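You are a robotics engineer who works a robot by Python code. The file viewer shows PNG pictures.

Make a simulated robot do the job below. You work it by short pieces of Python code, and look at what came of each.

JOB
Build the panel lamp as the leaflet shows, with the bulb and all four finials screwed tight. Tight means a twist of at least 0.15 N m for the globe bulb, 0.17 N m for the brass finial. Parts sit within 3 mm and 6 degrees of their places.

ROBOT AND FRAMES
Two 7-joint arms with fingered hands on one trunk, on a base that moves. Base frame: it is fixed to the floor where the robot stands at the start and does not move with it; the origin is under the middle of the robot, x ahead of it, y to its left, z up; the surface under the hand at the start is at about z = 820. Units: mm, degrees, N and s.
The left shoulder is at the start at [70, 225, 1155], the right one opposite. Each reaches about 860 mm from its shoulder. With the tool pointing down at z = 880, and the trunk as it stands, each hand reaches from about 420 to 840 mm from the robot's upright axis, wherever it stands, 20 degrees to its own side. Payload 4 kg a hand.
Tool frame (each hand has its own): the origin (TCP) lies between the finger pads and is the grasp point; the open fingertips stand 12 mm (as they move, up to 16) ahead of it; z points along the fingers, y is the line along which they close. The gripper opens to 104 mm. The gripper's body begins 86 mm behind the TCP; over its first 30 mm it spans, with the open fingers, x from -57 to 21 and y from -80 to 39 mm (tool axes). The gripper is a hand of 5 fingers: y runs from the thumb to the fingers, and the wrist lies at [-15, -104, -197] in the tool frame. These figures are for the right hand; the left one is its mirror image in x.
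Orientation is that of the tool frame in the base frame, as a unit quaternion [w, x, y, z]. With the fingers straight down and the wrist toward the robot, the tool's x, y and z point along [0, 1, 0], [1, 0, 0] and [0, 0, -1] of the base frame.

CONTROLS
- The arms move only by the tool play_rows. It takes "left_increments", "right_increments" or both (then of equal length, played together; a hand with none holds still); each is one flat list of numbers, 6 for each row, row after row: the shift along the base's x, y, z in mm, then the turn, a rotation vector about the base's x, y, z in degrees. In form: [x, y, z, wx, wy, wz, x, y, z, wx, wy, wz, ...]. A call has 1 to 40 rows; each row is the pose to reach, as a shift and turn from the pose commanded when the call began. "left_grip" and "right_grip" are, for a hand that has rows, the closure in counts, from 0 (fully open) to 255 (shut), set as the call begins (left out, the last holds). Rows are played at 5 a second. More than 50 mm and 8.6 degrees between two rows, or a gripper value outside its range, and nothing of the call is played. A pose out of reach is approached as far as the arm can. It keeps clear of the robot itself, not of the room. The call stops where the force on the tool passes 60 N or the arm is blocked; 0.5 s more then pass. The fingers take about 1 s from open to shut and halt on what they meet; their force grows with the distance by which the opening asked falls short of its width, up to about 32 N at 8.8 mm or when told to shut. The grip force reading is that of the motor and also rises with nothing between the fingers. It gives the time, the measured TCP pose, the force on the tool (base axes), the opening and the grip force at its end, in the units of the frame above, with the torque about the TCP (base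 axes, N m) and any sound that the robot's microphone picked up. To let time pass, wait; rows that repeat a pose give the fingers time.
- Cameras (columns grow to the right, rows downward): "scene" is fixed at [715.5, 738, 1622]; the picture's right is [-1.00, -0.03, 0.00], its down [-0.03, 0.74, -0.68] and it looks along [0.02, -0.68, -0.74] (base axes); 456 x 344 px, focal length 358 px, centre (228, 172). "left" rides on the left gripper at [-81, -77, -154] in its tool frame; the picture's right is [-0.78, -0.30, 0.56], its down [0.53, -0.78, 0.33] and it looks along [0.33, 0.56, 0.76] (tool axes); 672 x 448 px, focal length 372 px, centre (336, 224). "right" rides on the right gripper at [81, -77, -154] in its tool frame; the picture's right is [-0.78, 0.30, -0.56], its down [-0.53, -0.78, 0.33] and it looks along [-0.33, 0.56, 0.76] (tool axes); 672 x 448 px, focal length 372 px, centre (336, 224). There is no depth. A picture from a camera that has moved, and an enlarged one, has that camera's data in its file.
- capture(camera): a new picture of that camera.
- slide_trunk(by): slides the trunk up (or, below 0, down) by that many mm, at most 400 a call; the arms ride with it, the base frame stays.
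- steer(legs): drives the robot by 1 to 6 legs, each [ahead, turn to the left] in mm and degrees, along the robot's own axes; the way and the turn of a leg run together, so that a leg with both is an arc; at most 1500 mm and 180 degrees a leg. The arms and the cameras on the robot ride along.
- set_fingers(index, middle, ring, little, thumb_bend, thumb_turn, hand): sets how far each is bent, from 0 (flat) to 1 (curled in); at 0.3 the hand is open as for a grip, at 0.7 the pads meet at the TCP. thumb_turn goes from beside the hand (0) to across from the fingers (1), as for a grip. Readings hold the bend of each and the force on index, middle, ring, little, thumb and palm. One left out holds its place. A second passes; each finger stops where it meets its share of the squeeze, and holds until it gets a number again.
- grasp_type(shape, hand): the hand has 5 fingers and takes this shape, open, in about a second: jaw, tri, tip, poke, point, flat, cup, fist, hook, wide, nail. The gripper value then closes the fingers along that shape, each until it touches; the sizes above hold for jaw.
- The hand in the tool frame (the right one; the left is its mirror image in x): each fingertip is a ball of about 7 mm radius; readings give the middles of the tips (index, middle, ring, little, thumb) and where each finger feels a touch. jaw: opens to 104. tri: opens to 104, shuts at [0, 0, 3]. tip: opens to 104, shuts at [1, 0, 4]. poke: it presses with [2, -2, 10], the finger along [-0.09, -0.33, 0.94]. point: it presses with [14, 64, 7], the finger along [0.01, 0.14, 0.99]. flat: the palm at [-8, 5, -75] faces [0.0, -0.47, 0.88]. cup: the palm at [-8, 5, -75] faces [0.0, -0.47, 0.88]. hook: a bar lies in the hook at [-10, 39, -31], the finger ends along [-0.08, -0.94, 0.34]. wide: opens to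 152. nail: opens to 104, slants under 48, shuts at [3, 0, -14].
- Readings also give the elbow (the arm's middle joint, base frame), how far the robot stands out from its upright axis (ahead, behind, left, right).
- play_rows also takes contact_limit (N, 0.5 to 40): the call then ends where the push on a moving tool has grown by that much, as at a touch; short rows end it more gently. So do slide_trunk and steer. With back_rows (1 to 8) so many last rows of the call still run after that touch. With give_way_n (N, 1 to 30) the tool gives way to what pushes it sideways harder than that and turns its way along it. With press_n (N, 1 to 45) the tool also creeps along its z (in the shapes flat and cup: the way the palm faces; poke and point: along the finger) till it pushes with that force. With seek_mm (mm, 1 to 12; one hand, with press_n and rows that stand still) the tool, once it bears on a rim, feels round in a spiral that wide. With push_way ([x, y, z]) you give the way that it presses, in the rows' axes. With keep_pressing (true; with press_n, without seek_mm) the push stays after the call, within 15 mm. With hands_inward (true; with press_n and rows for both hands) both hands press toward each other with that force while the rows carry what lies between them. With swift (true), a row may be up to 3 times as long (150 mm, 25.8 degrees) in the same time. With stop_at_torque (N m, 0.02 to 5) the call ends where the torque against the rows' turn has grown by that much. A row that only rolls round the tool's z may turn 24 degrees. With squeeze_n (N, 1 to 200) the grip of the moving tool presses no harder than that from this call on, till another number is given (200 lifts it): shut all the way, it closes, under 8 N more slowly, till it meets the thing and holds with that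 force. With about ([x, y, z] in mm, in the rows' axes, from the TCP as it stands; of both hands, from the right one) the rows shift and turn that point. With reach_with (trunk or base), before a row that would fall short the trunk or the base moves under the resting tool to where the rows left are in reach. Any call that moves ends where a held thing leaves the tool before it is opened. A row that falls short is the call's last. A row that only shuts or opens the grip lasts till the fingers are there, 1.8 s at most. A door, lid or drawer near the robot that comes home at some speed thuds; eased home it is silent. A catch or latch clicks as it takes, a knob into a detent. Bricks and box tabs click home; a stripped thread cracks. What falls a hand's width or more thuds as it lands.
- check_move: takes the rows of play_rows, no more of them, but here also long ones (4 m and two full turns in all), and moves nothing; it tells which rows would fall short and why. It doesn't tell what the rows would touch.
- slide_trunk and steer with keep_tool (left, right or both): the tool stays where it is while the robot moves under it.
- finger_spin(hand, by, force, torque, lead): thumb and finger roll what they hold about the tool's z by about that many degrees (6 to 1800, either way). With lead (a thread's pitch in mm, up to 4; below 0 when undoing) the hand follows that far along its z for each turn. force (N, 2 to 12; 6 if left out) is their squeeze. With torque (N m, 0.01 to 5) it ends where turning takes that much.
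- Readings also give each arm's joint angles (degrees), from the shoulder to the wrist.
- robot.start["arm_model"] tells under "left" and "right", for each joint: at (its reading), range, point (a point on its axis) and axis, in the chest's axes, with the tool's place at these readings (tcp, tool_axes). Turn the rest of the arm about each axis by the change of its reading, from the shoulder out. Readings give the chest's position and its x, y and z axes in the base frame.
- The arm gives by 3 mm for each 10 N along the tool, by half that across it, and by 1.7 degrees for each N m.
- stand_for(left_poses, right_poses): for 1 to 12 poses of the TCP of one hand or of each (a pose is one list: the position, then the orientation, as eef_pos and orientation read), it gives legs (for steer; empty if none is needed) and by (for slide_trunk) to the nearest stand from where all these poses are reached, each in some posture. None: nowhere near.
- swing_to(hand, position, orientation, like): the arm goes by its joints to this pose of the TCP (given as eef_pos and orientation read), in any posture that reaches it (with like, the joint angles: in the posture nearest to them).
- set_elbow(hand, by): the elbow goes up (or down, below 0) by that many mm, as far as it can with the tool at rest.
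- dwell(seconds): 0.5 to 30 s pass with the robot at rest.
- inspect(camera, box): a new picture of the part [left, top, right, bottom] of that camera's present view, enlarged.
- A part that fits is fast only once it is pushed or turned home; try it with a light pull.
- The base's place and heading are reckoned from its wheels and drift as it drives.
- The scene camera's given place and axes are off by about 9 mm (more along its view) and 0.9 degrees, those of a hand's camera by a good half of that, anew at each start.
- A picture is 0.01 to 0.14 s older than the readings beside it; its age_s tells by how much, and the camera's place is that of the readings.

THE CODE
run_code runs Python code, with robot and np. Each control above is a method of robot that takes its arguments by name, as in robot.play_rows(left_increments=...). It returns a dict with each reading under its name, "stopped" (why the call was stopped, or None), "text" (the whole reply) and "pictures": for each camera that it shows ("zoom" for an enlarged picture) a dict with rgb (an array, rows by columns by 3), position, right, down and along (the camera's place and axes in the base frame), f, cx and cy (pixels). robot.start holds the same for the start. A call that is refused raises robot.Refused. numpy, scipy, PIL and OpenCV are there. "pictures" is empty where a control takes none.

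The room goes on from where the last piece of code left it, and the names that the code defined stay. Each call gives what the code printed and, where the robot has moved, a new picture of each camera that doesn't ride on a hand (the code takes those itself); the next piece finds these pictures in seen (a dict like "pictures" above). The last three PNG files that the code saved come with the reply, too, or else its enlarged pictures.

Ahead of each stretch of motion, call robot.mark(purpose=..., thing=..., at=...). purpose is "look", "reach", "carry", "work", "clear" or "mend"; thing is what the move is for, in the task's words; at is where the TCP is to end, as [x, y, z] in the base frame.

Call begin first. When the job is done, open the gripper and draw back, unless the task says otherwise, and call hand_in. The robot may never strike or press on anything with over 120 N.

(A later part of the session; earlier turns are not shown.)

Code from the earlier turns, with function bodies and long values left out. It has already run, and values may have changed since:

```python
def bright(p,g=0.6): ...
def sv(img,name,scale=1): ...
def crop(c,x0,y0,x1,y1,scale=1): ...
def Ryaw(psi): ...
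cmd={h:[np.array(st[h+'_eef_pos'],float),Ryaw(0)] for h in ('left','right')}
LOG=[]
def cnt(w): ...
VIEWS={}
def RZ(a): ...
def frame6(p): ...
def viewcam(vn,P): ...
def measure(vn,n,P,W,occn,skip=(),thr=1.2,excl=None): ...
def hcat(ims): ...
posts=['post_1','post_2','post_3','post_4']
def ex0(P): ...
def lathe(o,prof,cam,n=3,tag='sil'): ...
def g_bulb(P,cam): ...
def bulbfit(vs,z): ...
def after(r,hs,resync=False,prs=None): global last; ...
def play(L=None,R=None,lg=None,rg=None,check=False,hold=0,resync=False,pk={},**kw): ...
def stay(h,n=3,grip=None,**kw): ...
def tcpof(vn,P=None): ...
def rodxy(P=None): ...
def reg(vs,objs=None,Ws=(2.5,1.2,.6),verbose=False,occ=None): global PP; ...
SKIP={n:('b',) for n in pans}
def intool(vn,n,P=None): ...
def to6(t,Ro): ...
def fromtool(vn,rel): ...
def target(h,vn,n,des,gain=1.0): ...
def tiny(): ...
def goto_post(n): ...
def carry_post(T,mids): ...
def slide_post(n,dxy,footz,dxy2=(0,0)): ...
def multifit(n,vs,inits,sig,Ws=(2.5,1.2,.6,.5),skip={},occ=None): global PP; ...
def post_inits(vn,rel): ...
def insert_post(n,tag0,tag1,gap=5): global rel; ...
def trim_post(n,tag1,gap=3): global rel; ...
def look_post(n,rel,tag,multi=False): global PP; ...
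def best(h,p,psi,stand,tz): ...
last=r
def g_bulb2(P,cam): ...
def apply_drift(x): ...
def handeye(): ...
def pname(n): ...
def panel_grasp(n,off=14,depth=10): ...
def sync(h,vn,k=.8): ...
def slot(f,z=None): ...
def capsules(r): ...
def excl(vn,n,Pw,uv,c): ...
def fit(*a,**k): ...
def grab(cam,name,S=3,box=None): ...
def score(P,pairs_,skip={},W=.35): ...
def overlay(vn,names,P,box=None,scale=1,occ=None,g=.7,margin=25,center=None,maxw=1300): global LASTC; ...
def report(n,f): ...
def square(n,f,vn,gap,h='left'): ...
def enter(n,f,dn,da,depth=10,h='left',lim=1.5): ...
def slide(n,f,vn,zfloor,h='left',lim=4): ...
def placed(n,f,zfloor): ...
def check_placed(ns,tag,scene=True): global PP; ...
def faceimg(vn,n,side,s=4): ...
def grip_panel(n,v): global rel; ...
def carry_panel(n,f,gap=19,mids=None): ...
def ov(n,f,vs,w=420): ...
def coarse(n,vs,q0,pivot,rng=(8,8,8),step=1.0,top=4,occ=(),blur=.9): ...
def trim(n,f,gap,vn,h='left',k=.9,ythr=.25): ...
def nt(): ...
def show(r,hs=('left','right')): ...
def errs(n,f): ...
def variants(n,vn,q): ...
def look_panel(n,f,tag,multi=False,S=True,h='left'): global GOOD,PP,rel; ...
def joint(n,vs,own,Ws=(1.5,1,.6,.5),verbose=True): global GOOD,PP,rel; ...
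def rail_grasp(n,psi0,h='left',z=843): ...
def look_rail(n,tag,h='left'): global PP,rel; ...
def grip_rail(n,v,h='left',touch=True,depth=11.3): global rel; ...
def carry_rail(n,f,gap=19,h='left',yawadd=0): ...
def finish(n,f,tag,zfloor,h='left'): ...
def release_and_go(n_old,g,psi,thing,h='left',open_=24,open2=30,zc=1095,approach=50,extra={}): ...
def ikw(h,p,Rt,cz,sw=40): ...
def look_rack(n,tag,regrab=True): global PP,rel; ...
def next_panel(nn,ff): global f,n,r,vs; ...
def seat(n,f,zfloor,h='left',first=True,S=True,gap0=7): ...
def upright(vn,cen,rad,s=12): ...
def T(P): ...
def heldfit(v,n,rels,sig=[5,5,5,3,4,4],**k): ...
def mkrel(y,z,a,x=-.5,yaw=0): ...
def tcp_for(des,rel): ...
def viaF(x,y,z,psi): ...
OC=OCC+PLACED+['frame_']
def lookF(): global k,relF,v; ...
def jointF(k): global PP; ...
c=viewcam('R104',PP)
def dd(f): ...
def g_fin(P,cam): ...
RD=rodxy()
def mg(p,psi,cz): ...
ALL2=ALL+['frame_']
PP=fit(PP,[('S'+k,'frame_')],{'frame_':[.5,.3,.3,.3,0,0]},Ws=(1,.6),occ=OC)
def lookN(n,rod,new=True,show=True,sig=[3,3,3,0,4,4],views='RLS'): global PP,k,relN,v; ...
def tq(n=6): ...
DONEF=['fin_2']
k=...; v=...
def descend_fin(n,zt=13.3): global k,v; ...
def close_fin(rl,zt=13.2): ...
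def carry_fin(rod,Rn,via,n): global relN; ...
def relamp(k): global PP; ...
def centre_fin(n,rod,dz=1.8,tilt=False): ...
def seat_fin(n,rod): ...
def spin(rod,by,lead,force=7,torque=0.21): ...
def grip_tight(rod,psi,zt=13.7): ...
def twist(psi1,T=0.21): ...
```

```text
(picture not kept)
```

```python
x=robot.dwell(seconds=.5); after(x,['right']); print(x['right_fingertips'][0],x['right_fingertips'][4],x.get('right_touch'),x['right_mean force'])
lookN('fin_1','near',sig=[1,1,1,0,.5,.5])
```

```text
right: [ 484.1 -149.4 1066.2] yaw 97.0 F [-7.0, -5.9, 1.0] T [-0.01, 0.03, -0.04] open 13.0 ff [0.0, 0.0, 0.1, 0.0, 0.0, 0.1] elbow [352.2, -440.7, 1084.1]
[7.3, 3.5, -0.1] [2.0, -5.1, -0.3] None [-6.54, -3.38, 1.11]
views [-1.79 -1.17  1.41  0.2  -0.18 -0.21] [ 3.48  0.55 -0.3   0.06 -0.16 -0.05]
R123/fin_1 4/5 0.28; L123/fin_1 7/33 0.34; S123/fin_1 13/32 0.20
  fin_1 [ 482.69 -144.33 1049.31    0.     -4.27    0.45] +- [0.11 0.18 0.15 0.48 0.38]
finial - rod tip [ -7.15   1.42 -10.66] tilt [-4.3  0.4] in tool [-0.49  1.59 16.62] tcp-rod [-7.38 -0.27  5.96] tool z [-0.  0. -1.]
at 772 s; pictures: scene, a.png
```

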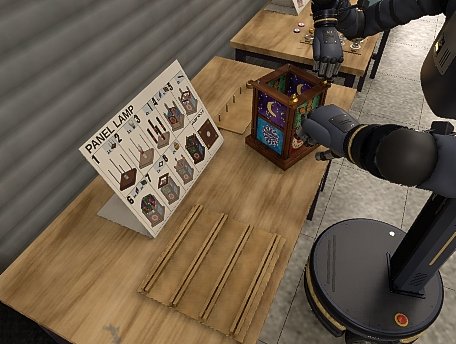

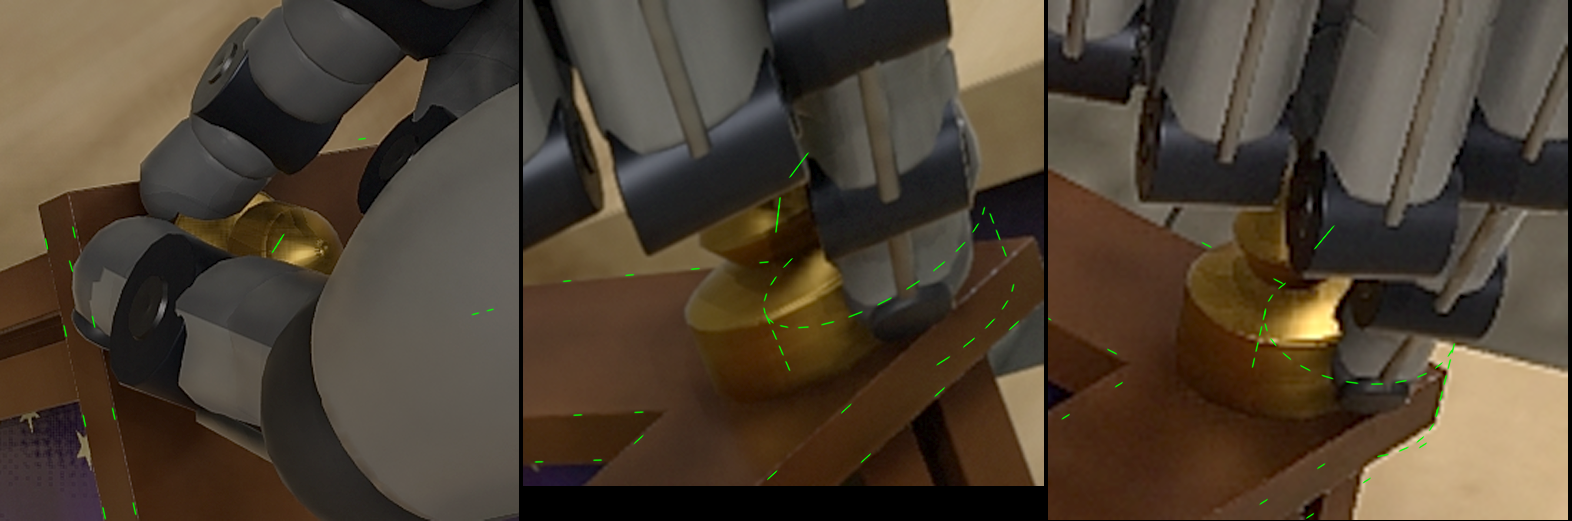

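```python
oc=OC+DONEF
vs='S'+k
Pq=fit(dict(PP),[(vs,'frame_')],{'frame_':[4,4,2,2,2,2]},Ws=(3,2,1,.6),occ=oc)
Pq=fit(Pq,[(vs,'lamp_')],{'lamp_':[4,4,1,2,1,1]},Ws=(3,2,1,.6),occ=oc,skip=SKIP)
print(PP['frame_'],PP['lamp_'])
a=VIEWS['S122']['rgb'];b=VIEWS[vs]['rgb']
im=np.stack([a.mean(2),b.mean(2),b.mean(2)],2).astype(np.uint8)
sv(bright(im,.6),'a.png',scale=1.3)
sv(overlay(vs,ALL2,PP,occ=oc),'b.png')
```

```text
S123/frame_ 141/161 0.11
  frame_ [ 583.32 -145.75 1046.06   44.28    0.16    0.2 ] +- [0.18 1.17 0.76 0.09 0.09 0.07]
S123/lamp_ 15/29 0.06
  lamp_ [ 584.31 -149.21  850.15   45.16   -1.07   -0.31] +- [0.34 0.68 0.44 0.15 0.12 0.11]
[ 580.81 -146.57 1044.94   44.45   -0.      0.05] [ 581.65 -146.59  850.93   44.45    0.01    0.06]
at 772 s; pictures: a.png, b.png
```

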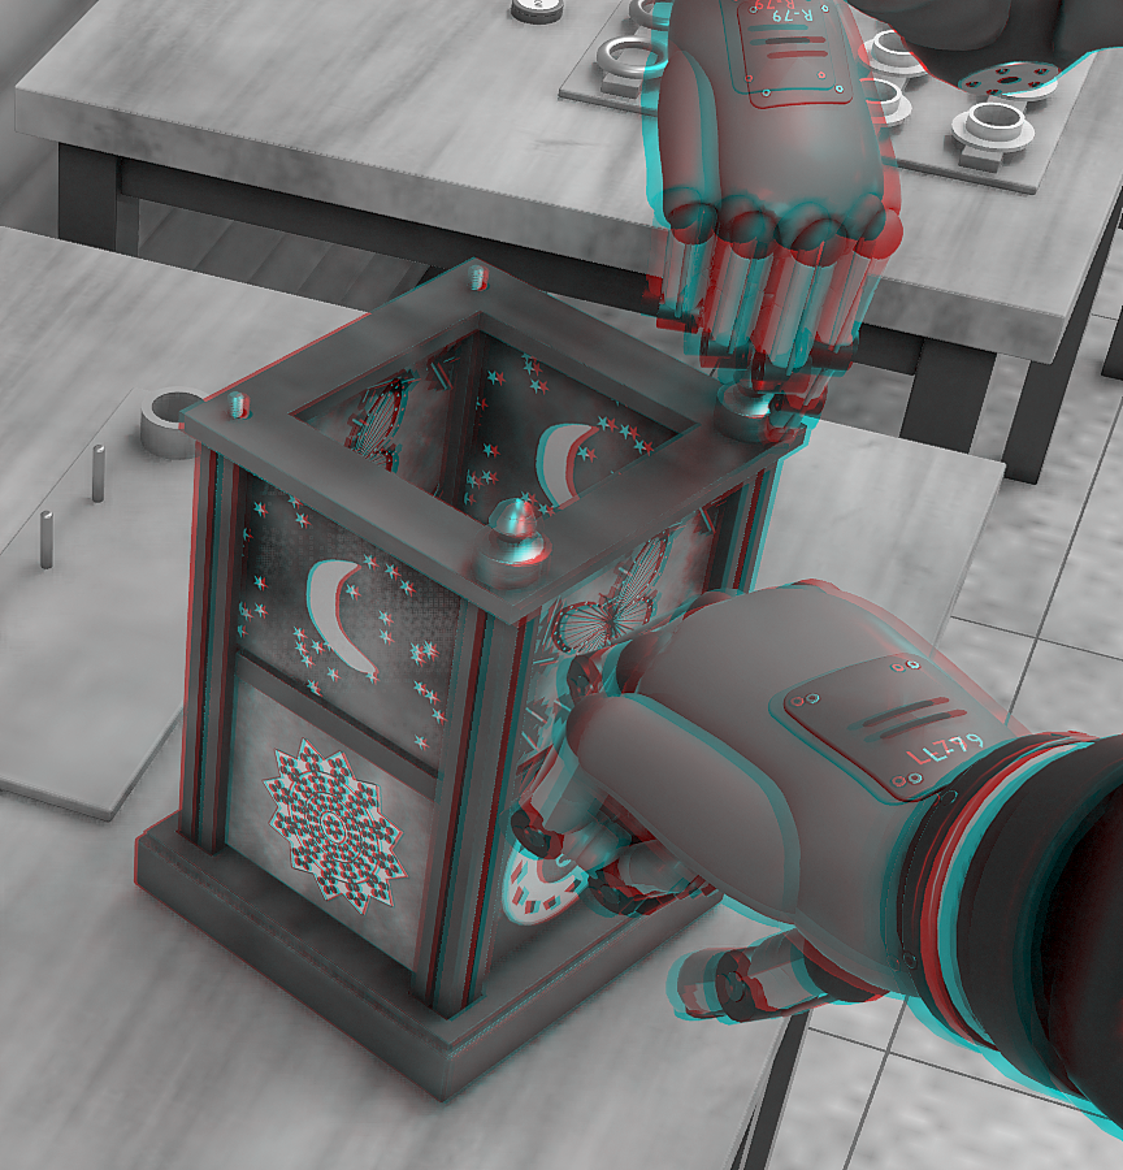

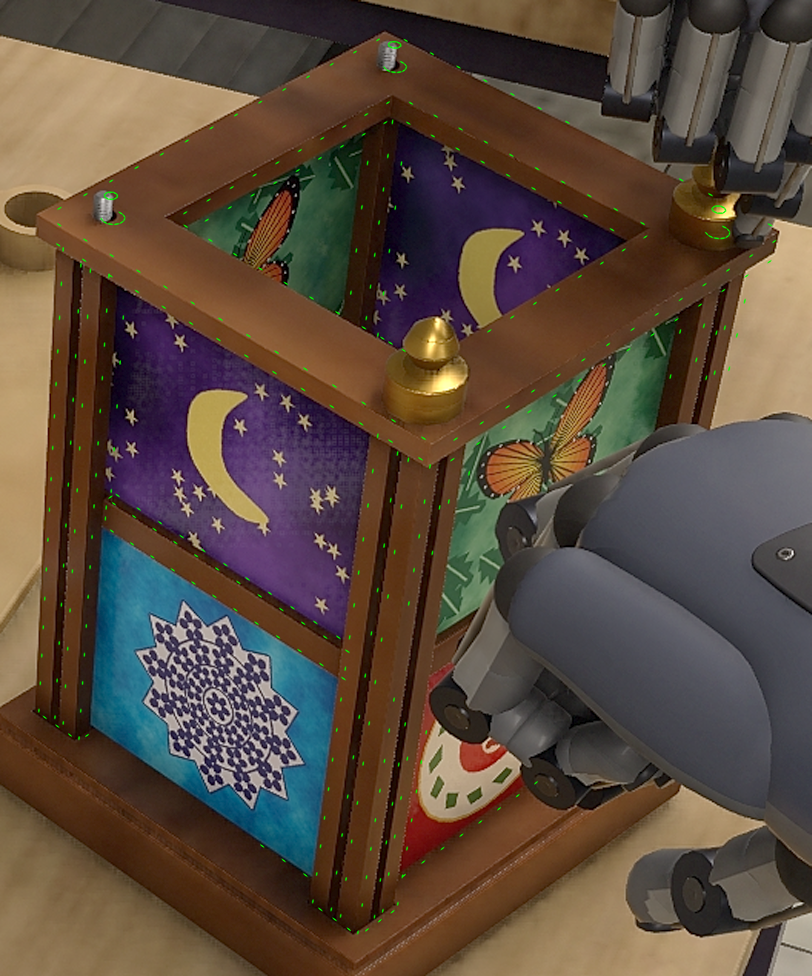

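```python
robot.mark(purpose='mend',thing='brass finial',at=[491.5,-146,1066])
r=stay('right',3,grip=cnt(38),squeeze_n=8)
print(r['right_mean force'],r.get('right_touch'))
r=play(R=[(cmd['right'][0]+[1,0,34],None,12)],contact_limit=None) if False else play(R=[(cmd['right'][0]+[1,0,34],None,12)])
r=robot.grasp_type(shape='tri',hand='right'); after(r,['right'])
k=nt(); v='R'+k
grab('right',v); grab('left','L'+k,S=4,box=[336,0,672,300]); grab('scene','S'+k,S=6,box=[228,30,372,180])
sv(overlay('S'+k,ALL2,PP,occ=oc),'a.png'); sv(overlay(v,ALL2,PP,box=[0,0,2016,1344],scale=.65,occ=oc),'b.png')
```

```text
right: [ 485.2 -145.6 1066.7] yaw 97.3 F [-0.3, 0.3, 0.0] T [-0.02, 0.03, 0.02] open 37.4 ff [0.0, 0.0, 0.0, 0.0, 0.0, 0.0] elbow [351.7, -444.4, 1086.8]
[-3.28, 0.47, -0.03] None
right: [ 489.4 -147.4 1099.4] yaw 96.9 F [-0.1, -0.2, 0.3] T [0.03, 0.01, -0.05] open 37.4 ff [0.0, 0.0, 0.1, 0.0, 0.1, 0.0] elbow [371.7, -450.8, 1114.0]
right: [ 489.5 -147.3 1099.2] yaw 96.9 F [-0.6, -0.1, 0.4] T [0.03, -0.01, -0.06] open 94.5 ff [0.1, 0.1, 0.0, 0.1, 0.1, 0.0] elbow [371.7, -450.8, 1114.0]
at 776 s; pictures: scene, a.png, b.png
```

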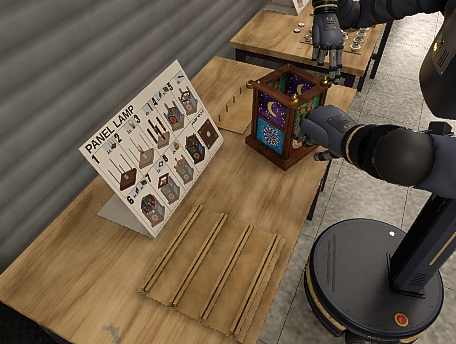

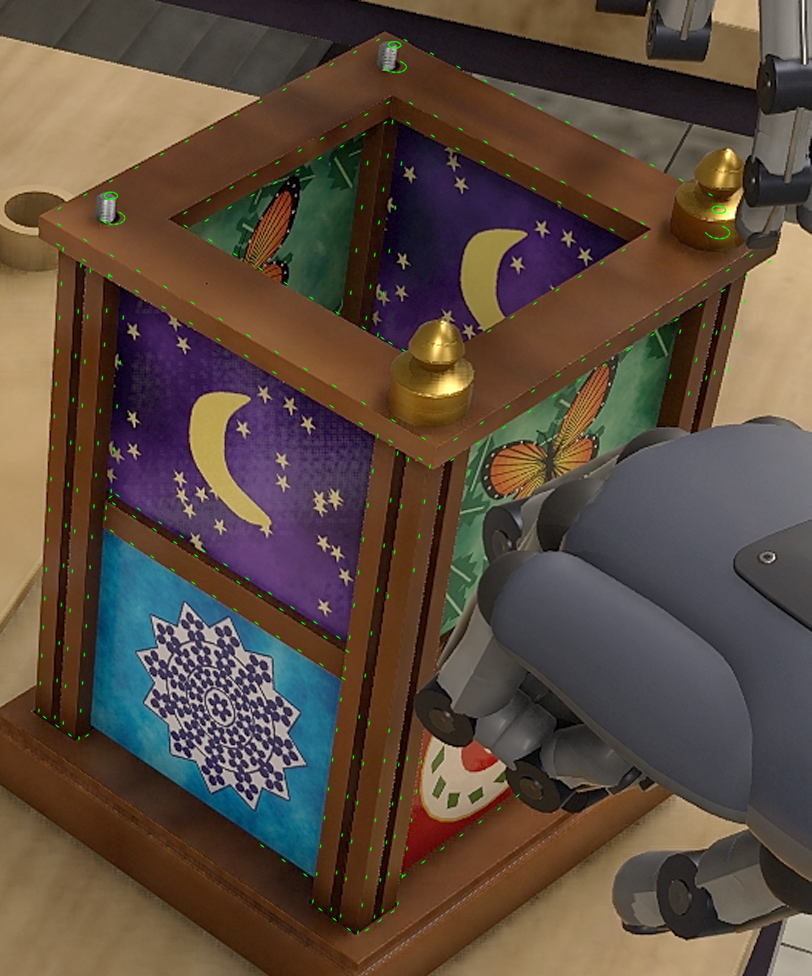

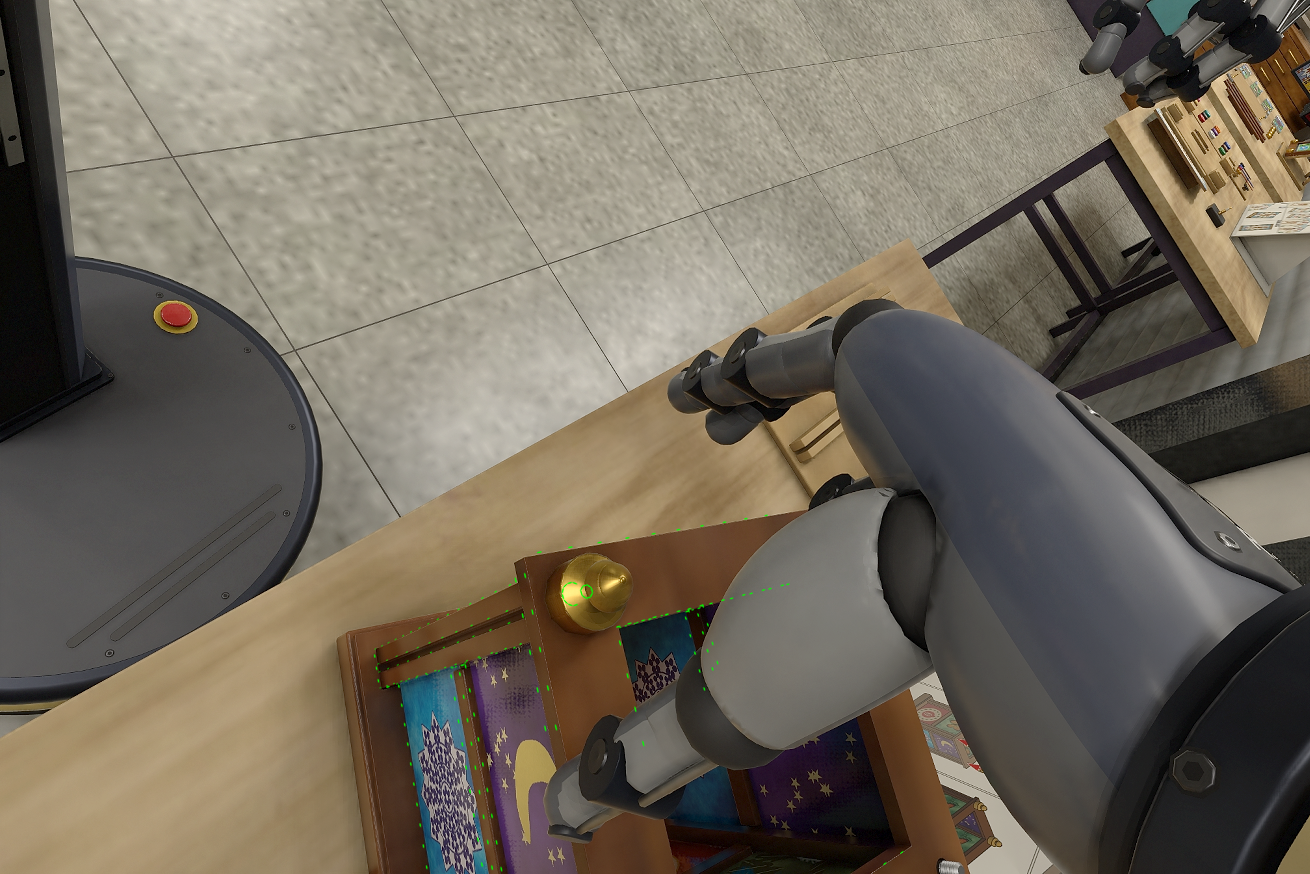

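```python
PP['fin_1']=np.array([*RD['near'][:2],1052.35,0,0,0]); DONEF=['fin_2','fin_1']
def moveall(P,d,names):
    P=dict(P); c0=P['lamp_'][:3].copy(); Rz=RZ(d[2])
    for n in names:
        t,Ro=frame6(P[n]); t2=c0+Rz@(t-c0)+[d[0],d[1],0]; P[n]=to6(t2,Rz@Ro)
    return P
def rigid(vs):
    global PP,RD
    names=ALL2+DONEF+['bulb_','bulbo_']; oc=OC+DONEF
    for it in range(2):
        A=[];b=[]
        c0=PP['lamp_'][:2]
        for n in ['frame_','lamp_']+list(posts)+DONEF:
            Pq=fit(dict(PP),[(vs,n)],{n:[3,3,0,2 if n in('frame_','lamp_') else 0,0,0]},Ws=(3,2,1,.6) if it==0 else (1,.6),occ=oc,skip=SKIP,verbose=False)
            d=Pq[n]-PP[n]; print(n,d[[0,1,3]].round(2),end='; ')
            rr=PP[n][:2]-c0; w=1 if n in('frame_','lamp_') else .4
            A+=[np.array([1,0,-rr[1]*np.pi/180])*w]; b+=[d[0]*w]
            if not n.startswith('post'): A+=[np.array([0,1,rr[0]*np.pi/180])*w]; b+=[d[1]*w]
            if n in('frame_','lamp_'): A+=[np.array([0,0,1.5])]; b+=[d[3]*1.5]
        d=np.linalg.lstsq(np.array(A),np.array(b),rcond=None)[0]; print('\n->',d.round(2))
        PP=moveall(PP,d,names)
    PP=fit(PP,[(vs,'frame_')],{'frame_':[1,1,0,1,0,0]},Ws=(1,.6),occ=oc)
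    RD=rodxy(); print(PP['lamp_'].round(2),RD)
rigid('S'+k)
oc=OC+DONEF
reg([v,'L'+k],ALL2+DONEF,occ=oc,Ws=(4,2.5,1.2,.6,.5)); print(PP['v_'+v],PP['v_L'+k])
Pq=fit(dict(PP),[(x+k,'fin_1') for x in 'RLS'],{'fin_1':[1,1,1,0,0,0]},Ws=(1.2,.6),occ=oc)
Pq=fit(dict(PP),[(x+k,'fin_2') for x in 'LS'],{'fin_2':[1,1,1,0,0,0]},Ws=(1.2,.6),occ=oc)
sv(overlay('S'+k,ALL2+DONEF,PP,occ=oc),'a.png'); sv(overlay('L'+k,ALL2+DONEF,PP,occ=oc),'b.png'); sv(overlay(v,ALL2+DONEF,PP,center=(RD['near'],60),maxw=800,occ=oc),'c.png')
```

```text
frame_ [ 1.59 -0.27  0.21]; lamp_ [ 1.48 -0.24  0.29]; post_1 [ 1.41 -1.01  0.  ]; post_2 [ 0.6  -0.02  0.  ]; post_3 [ 0.96 -0.74  0.  ]; post_4 [ 2.31 -0.54  0.  ]; fin_2 [1.13 0.08 0.  ]; fin_1 [ 1.73 -0.29  0.  ]; 
-> [ 1.5  -0.2   0.27]
frame_ [ 0.07 -0.03 -0.04]; lamp_ [-0.02 -0.04  0.02]; post_1 [-0.05 -1.03  0.  ]; post_2 [-0.44  0.19  0.  ]; post_3 [-0.62 -0.48  0.  ]; post_4 [ 0.4  -0.34  0.  ]; fin_2 [0.06 0.27 0.  ]; fin_1 [0.23 0.34 0.  ]; 
-> [-0.01  0.01  0.01]
S124/frame_ 141/150 0.17
  frame_ [ 582.37 -146.81 1044.94   44.68   -0.      0.05] +- [0.08 0.09 0.08]
[ 583.14 -146.78  850.93   44.73    0.01    0.06] {'far': array([ 675.36, -147.24, 1059.78]), 'left': array([ 583.77,  -54.81, 1059.89]), 'near': array([ 491.33, -146.39, 1059.96]), 'right': array([ 582.92, -238.83, 1059.85])}
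[ 0.14  0.21 -0.37 -0.14 -0.03 -0.09] [-0.97 -0.09  1.   -0.1  -0.06 -0.02]
R124/fin_1 50/58 0.12; L124/fin_1 22/24 0.17; S124/fin_1 34/39 0.15
  fin_1 [ 491.43 -146.25 1052.25    0.28    0.      0.  ] +- [0.05 0.06 0.06]
L124/fin_2 56/58 0.18; S124/fin_2 48/58 0.13
  fin_2 [ 583.86  -54.32 1052.6     0.28    0.      0.  ] +- [0.05 0.15 0.1 ]
at 776 s; pictures: a.png, b.png, c.png
```

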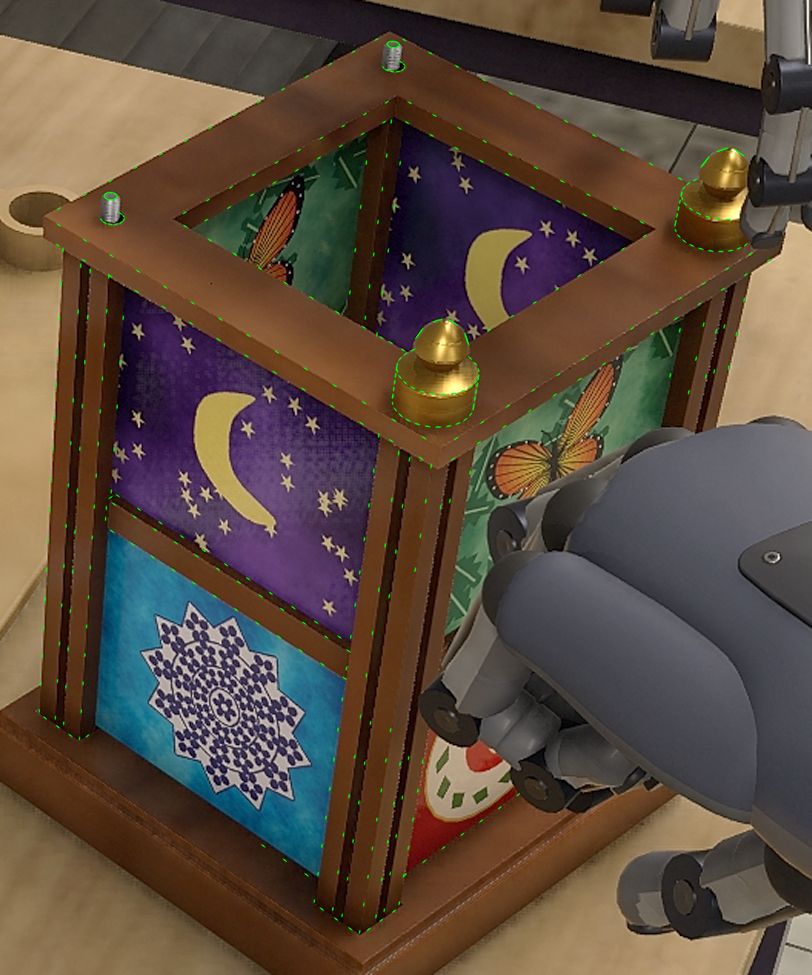

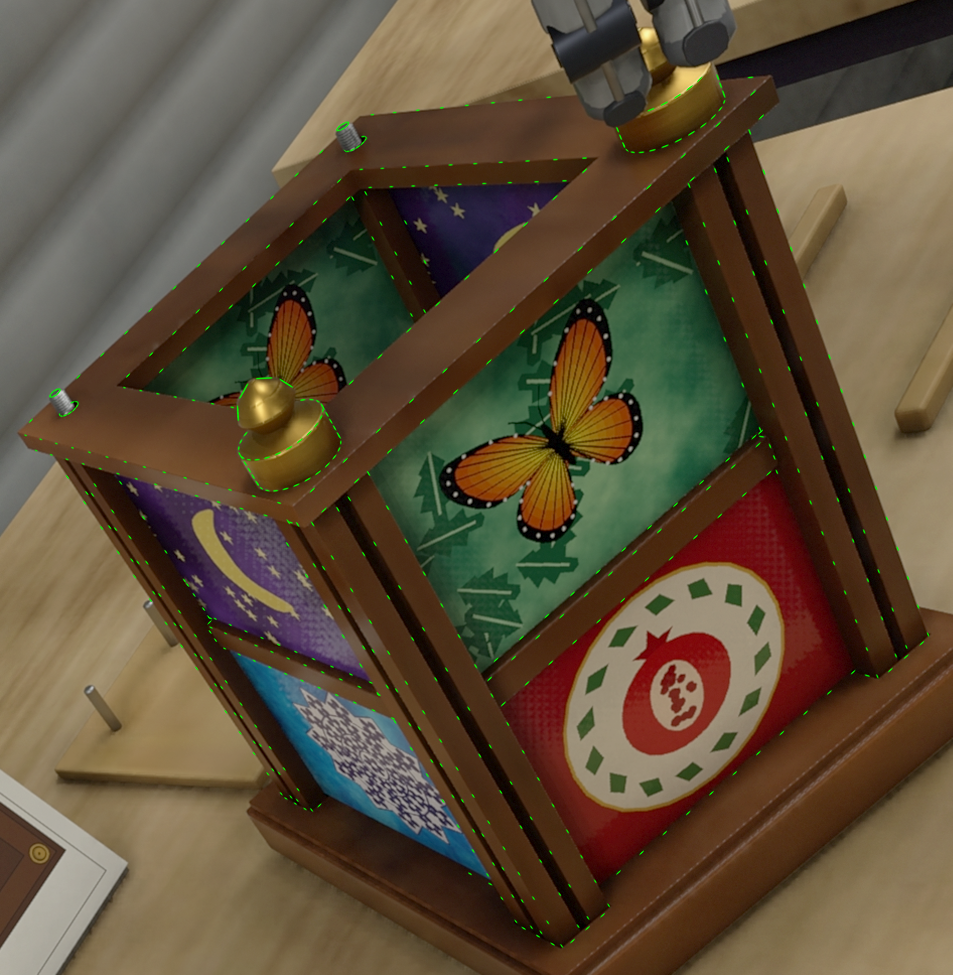

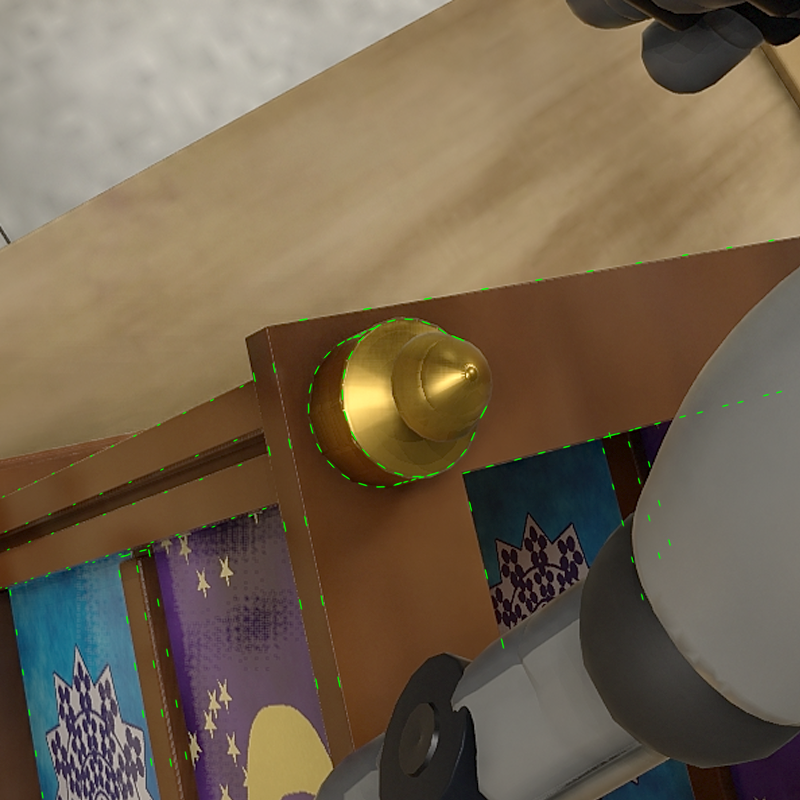

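```python
def down_tri(n,zt=13.5):
    global v,k
    p,Rm=tcpof(v); t=PP[n][:3]
    want=t-cmd['right'][1]@[0,1.0,0]+[0,0,zt]
    tg=cmd['right'][0]+(want-p)
    r=play(R=[(tg+[0,0,20],None,4),(tg,None,5)],rg=cnt(34),hold=2,contact_limit=3,squeeze_n=20)
    return see_tri(n)
def see_tri(n):
    global v,k
    k=nt(); v='R'+k; grab('right',v); oc=OC+DONEF
    reg([v],ALL2+DONEF,occ=oc,Ws=(4,2.5,1.2,.6)); a=intool(v,n)[0]
    Pq=fit(dict(PP),[(v,n)],{n:[1,1,.2,0,0,0]},Ws=(1.5,.8,.5),occ=oc,verbose=False); rl=intool(v,n,Pq)[0]
    print('in tool',a.round(2),rl.round(2),last['stopped'],last.get('right_touch'),[last['right_fingertips'][i] for i in (0,1,4)])
    sv(overlay(v,[n,'frame_'],Pq,center=(PP[n][:3]+[0,0,10],40),maxw=600,occ=oc),'a.png'); return rl
robot.mark(purpose='reach',thing='brass finial',at=[491.4,-147.3,1066])
rl=down_tri('fin_1')
```

```text
right: [ 490.7 -147.2 1066.1] yaw 96.9 F [1.3, -0.2, 0.1] T [0.01, 0.01, 0.0] open 34.1 ff [0.0, 0.0, 0.1, 0.0, 0.0, 0.0] elbow [352.3, -454.0, 1099.6]
in tool [-0.67  0.99 13.17] [-0.58  0.86 13.09] None None [[7.6, 22.7, 4.0], [-8.5, 23.1, 4.1], [0.0, -25.2, 3.8]]
at 780 s; pictures: scene, a.png
```

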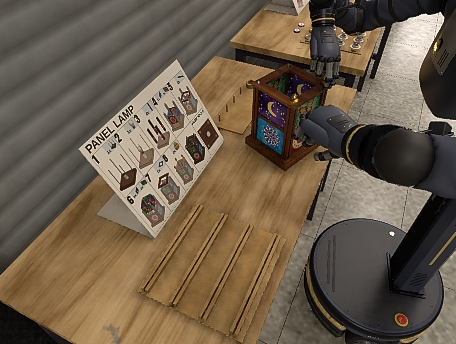

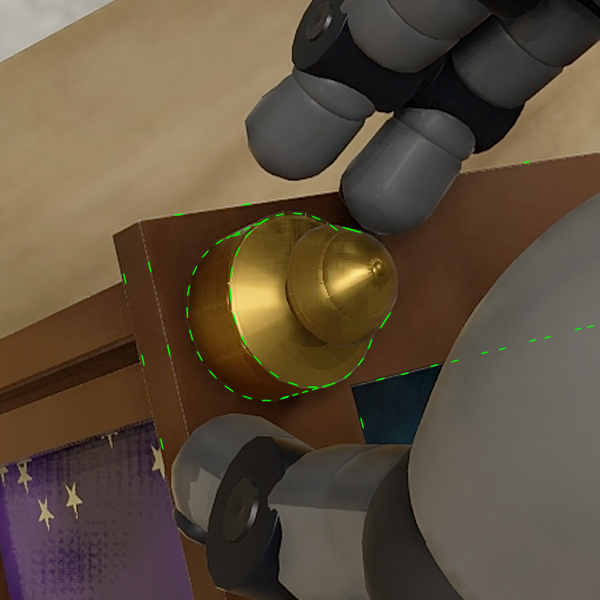

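```python
r=stay('right',3,grip=255,squeeze_n=18)
print([r['right_fingertips'][i] for i in (0,1,4)],r.get('right_touch'),r['right_mean force'])
tiny()
```

```text
right: [ 489.8 -147.2 1066.4] yaw 96.9 F [-1.1, -0.8, -0.9] T [-0.03, 0.02, -0.05] open 15.6 ff [8.2, 8.0, 0.0, 0.0, 15.4, 0.0] elbow [350.2, -457.8, 1096.8]
[[8.8, 14.0, 3.3], [-8.9, 15.7, 4.2], [1.9, -15.9, 2.7]] [[6.2, 9.4, 3.2], [-8.1, 10.3, 2.3], None, None, [-1.9, -11.2, 1.2]] [-0.27, 0.33, -0.17]
at 782 s; pictures: scene, a.png
```

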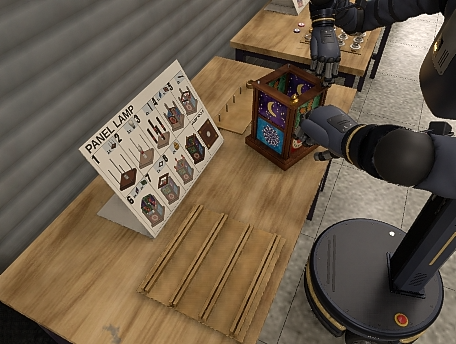

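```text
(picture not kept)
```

```python
def twist(deg,rl,T=0.21,w=1.5):
    p0,R0=cmd['right']; ax=p0+R0@[rl[0],rl[1],0]
    WP=[]
    for a in np.linspace(0,deg,4)[1:]:
        Rz=RZ(-a); WP.append((ax+Rz@(p0-ax),Rz@R0))
    r=play(R=WP,pk=dict(w=w,ease=.5),stop_at_torque=T)
    print(r['stopped'],[r['right_fingertips'][i] for i in (0,1,4)],r.get('right_touch'),[x for x in r['text'].split('\n') if 'sound' in x or 'crack' in x or 'heard' in x]); return r
robot.mark(purpose='work',thing='brass finial',at=[491.4,-147.0,1066])
grab('right','Ta',S=8,box=[290,250,380,330])
r=twist(45,[-.6,.5])
grab('right','Tb',S=8,box=[290,250,380,330])
if r['stopped']: x=tq(4)
sv(hcat([bright(VIEWS['Ta'],.7),bright(VIEWS['Tb'],.7)]),'a.png')
```

```text
right: [ 489.5 -145.6 1064. ] yaw 52.3 F [-3.8, 2.8, -0.6] T [0.01, -0.04, 0.12] open 15.3 ff [9.4, 8.9, 0.0, 0.0, 15.5, 0.2] elbow [318.5, -468.3, 1085.4]
None [[8.9, 12.0, 2.8], [-8.9, 15.7, 4.2], [2.4, -15.5, 3.2]] [[5.7, 8.3, 2.4], [-6.7, 10.6, 4.7], None, None, [0.6, -11.2, 1.0]] []
at 789 s; pictures: scene, a.png
```

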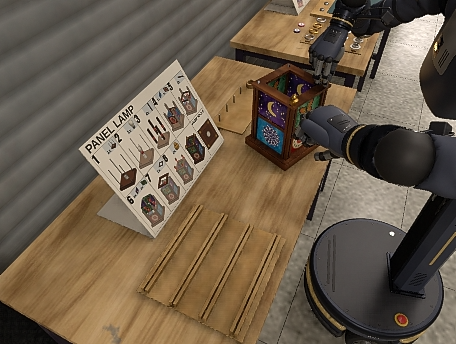

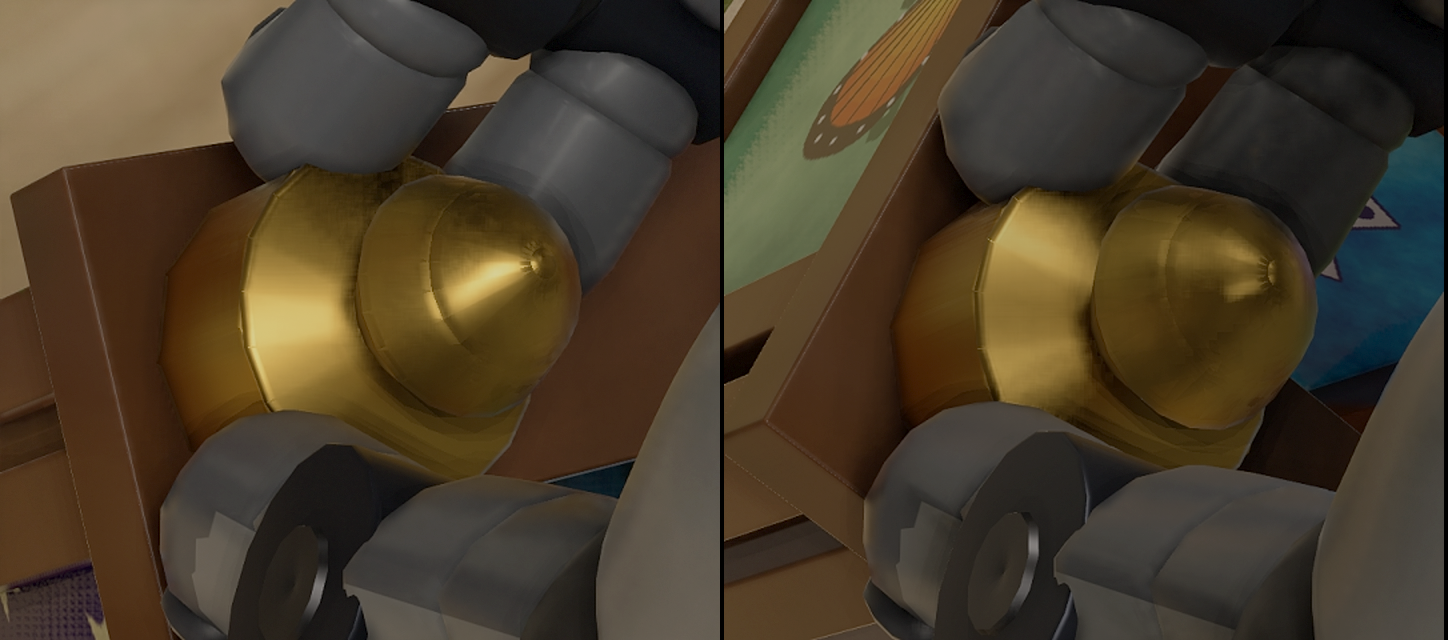

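```python
x=tq(3)
rl=see_tri('fin_1')
```

```text
torque [ 0.05 -0.06  0.1 ] +- [0.   0.   0.03] force [-4.33  1.6  -0.03]
in tool [-2.21  0.53 12.5 ] [-2.43  0.5  12.43] None [[5.7, 8.3, 2.4], [-6.7, 10.6, 4.7], None, None, [0.6, -11.2, 1.0]] [[8.9, 12.0, 2.8], [-8.9, 15.7, 4.2], [2.4, -15.5, 3.2]]
at 791 s; pictures: scene, a.png
```

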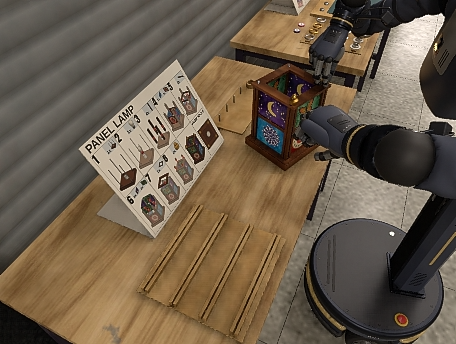

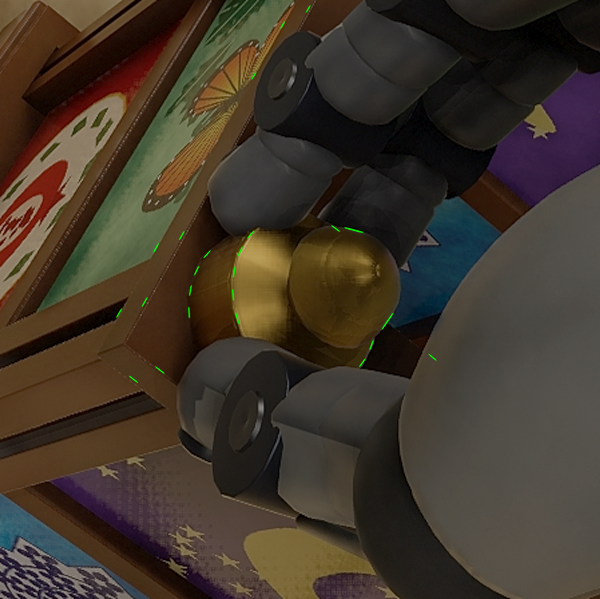

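```python
def windback(deg,rl,dz=0):
    p0,R0=cmd['right']; ax=p0+R0@[rl[0],rl[1],0]; Rz=RZ(deg)
    stay('right',2,grip=cnt(33))
    return play(R=[(ax+Rz@(p0-ax)+[0,0,dz],Rz@R0)],pk=dict(w=7.5,ease=1),hold=2)
r=windback(47,[-.6,.5],0.3)
rl=see_tri('fin_1')
```

```text
right: [ 488.6 -146.6 1065.3] yaw 52.4 F [-0.3, 0.0, 2.0] T [-0.02, 0.0, 0.0] open 34.1 ff [0.1, 0.0, 0.0, 0.0, 0.1, 0.1] elbow [318.7, -464.3, 1080.6]
right: [ 490.1 -148.2 1067.3] yaw 99.1 F [-0.2, -0.4, 0.2] T [0.0, -0.01, 0.02] open 34.1 ff [0.0, 0.0, 0.0, 0.0, 0.0, 0.0] elbow [354.6, -456.7, 1105.0]
in tool [-0.19  0.77 13.81] [-0.16  0.75 13.76] None None [[9.3, 23.5, 4.7], [-9.7, 24.2, 3.8], [0.3, -23.8, 3.3]]
at 795 s; pictures: scene, a.png
```

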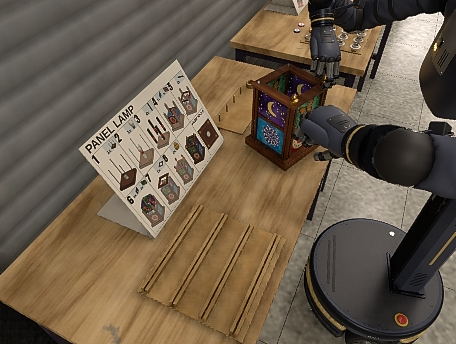

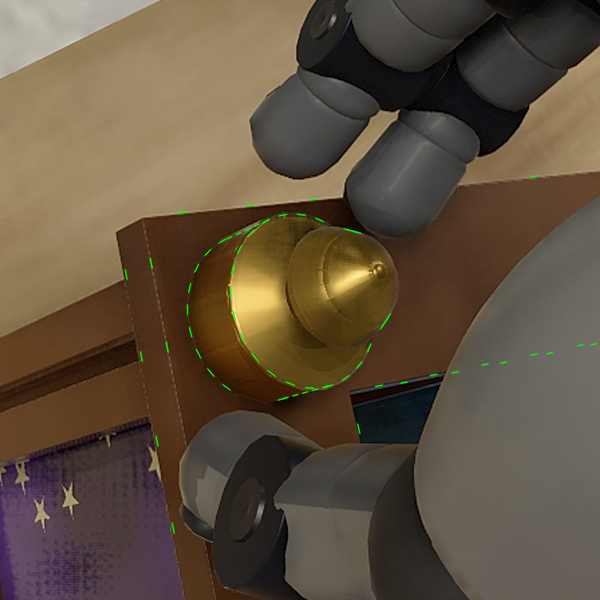

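```python
def shut_tri(rl,sq=20,want=(0.6,0.8,13.5)):
    d=cmd['right'][1]@(rl-np.array(want))
    r=play(R=[(cmd['right'][0]+d,None,2)],pk=dict(ease=.3),rg=255,squeeze_n=sq,hold=2)
    r=stay('right',2)
    print([r['right_fingertips'][i] for i in (0,1,4)],r.get('right_touch'),r['right_mean force']); return r
r=shut_tri(rl)
if np.linalg.norm(r['right_mean force'][:2])<2.5:
    grab('right','Ta',S=8,box=[290,250,380,330])
    r=twist(42,[.6,.6])
    grab('right','Tb',S=8,box=[290,250,380,330])
    x=tq(4)
    sv(hcat([bright(VIEWS['Ta'],.7),bright(VIEWS['Tb'],.7)]),'a.png')
```

```text
right: [ 489.7 -147.7 1065.3] yaw 99.1 F [-0.8, 0.5, 0.3] T [-0.02, 0.0, -0.03] open 15.0 ff [9.8, 10.5, 0.0, 0.1, 17.4, 0.0] elbow [354.6, -456.7, 1105.0]
right: [ 489.7 -147.7 1065.4] yaw 99.1 F [-1.8, 0.5, -0.5] T [-0.02, 0.02, 0.01] open 14.9 ff [9.7, 10.3, 0.0, 0.0, 17.6, 0.0] elbow [354.6, -456.7, 1105.0]
[[10.5, 13.6, 3.8], [-8.5, 14.5, 2.9], [0.2, -15.7, 3.0]] [[7.0, 10.2, 2.6], [-6.5, 9.6, 2.9], None, None, [-0.4, -12.0, 1.6]] [-1.09, 0.78, 0.03]
right: [ 491.4 -150.5 1068.3] yaw 56.9 F [-0.8, -1.9, 1.7] T [-0.28, 0.12, -0.09] open 3.5 ff [13.8, 18.6, 0.0, 0.0, 29.3, 0.0] elbow [320.6, -471.4, 1093.2]
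None [[11.0, 10.3, 5.3], [-8.0, 11.7, 6.5], [3.3, -5.4, 1.3]] [[10.2, 11.1, 3.6], [-4.6, 11.9, 13.6], None, None, [1.0, -7.4, 5.1]] []
torque [-0.22  0.03 -0.13] +- [0.01 0.01 0.  ] force [-0.03 -0.9   2.9 ]
at 807 s; pictures: scene, a.png
```

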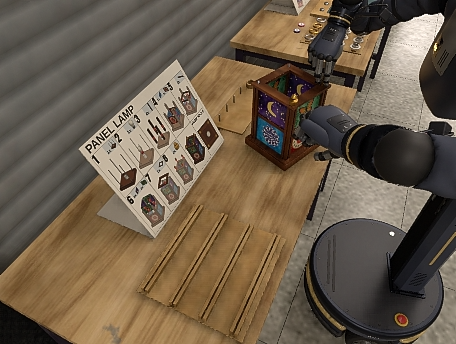

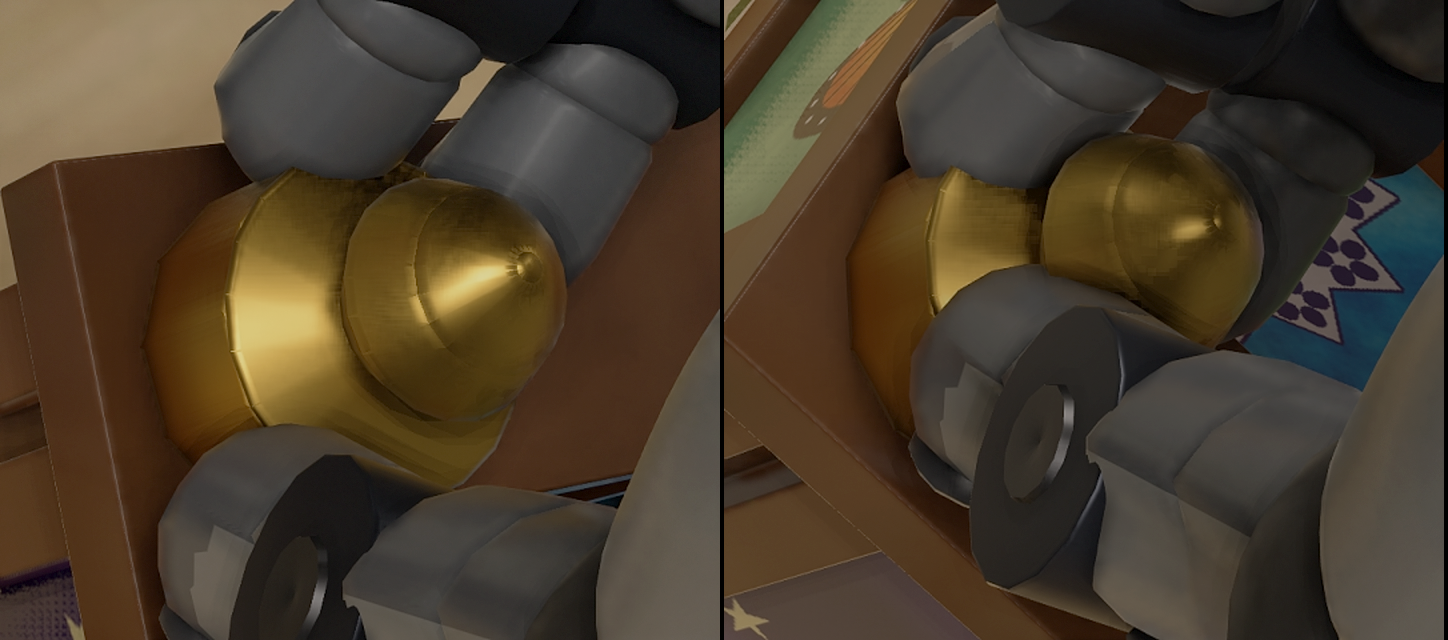

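```python
robot.mark(purpose='mend',thing='brass finial',at=[491.4,-147.0,1065])
r=windback(42,[.6,.6],0.0)
rl=see_tri('fin_1')
print([(l['t'],l['chest position'][2],l['right_eef_pos'][2],l['right_joint angles'][3]) for l in LOG[-14:]])
grab('right','Tc',S=8,box=[290,250,380,330])
sv(hcat([bright(VIEWS['Ta'],.7),bright(VIEWS['Tc'],.7)]),'b.png')
c=viewcam('R104',PP); sv(bright(crop(c,100,1010,340,1230,4),.7),'c.png')
```

```text
right: [ 491.2 -148.8 1067.8] yaw 57.0 F [-1.0, 0.2, 0.9] T [0.04, -0.05, -0.05] open 34.4 ff [0.0, 0.0, 0.1, 0.1, 0.0, 0.1] elbow [320.6, -471.3, 1090.8]
right: [ 489.9 -147.3 1066.9] yaw 99.2 F [-0.5, 0.1, 0.2] T [0.01, 0.0, -0.02] open 34.1 ff [0.0, 0.1, 0.0, 0.0, 0.0, 0.0] elbow [356.4, -459.0, 1106.8]
in tool [ 0.25  1.53 13.61] [ 0.37  1.49 13.55] None None [[7.8, 23.0, 3.9], [-8.7, 23.4, 4.4], [-0.1, -24.3, 2.8]]
[(770.7, 1292.1, 1066.2, 124.0), (773.8, 1291.1, 1066.7, 124.2), (775.2, 1289.2, 1099.4, 123.7), (776.1, 1289.3, 1099.2, 123.6), (780.1, 1289.3, 1066.1, 123.5), (781.6, 1289.3, 1066.4, 123.6), (789.1, 1289.3, 1064.0, 139.7), (793.0, 1289.8, 1065.3, 140.0), (795.1, 1289.8, 1067.3, 122.7), (796.9, 1289.8, 1065.3, 122.8), (797.5, 1289.8, 1065.4, 122.8), (805.4, 1290.3, 1068.3, 138.1), (808.5, 1289.5, 1067.8, 138.0), (810.4, 1289.5, 1066.9, 122.4)]
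Traceback (most recent call last):
  File "code178", line 7, in <module>
    c=viewcam('R104',PP); sv(bright(crop(c,100,1010,340,1230,4),.7),'c.png')
KeyError: 'R104'
at 810 s; pictures: scene, a.png, b.png
```

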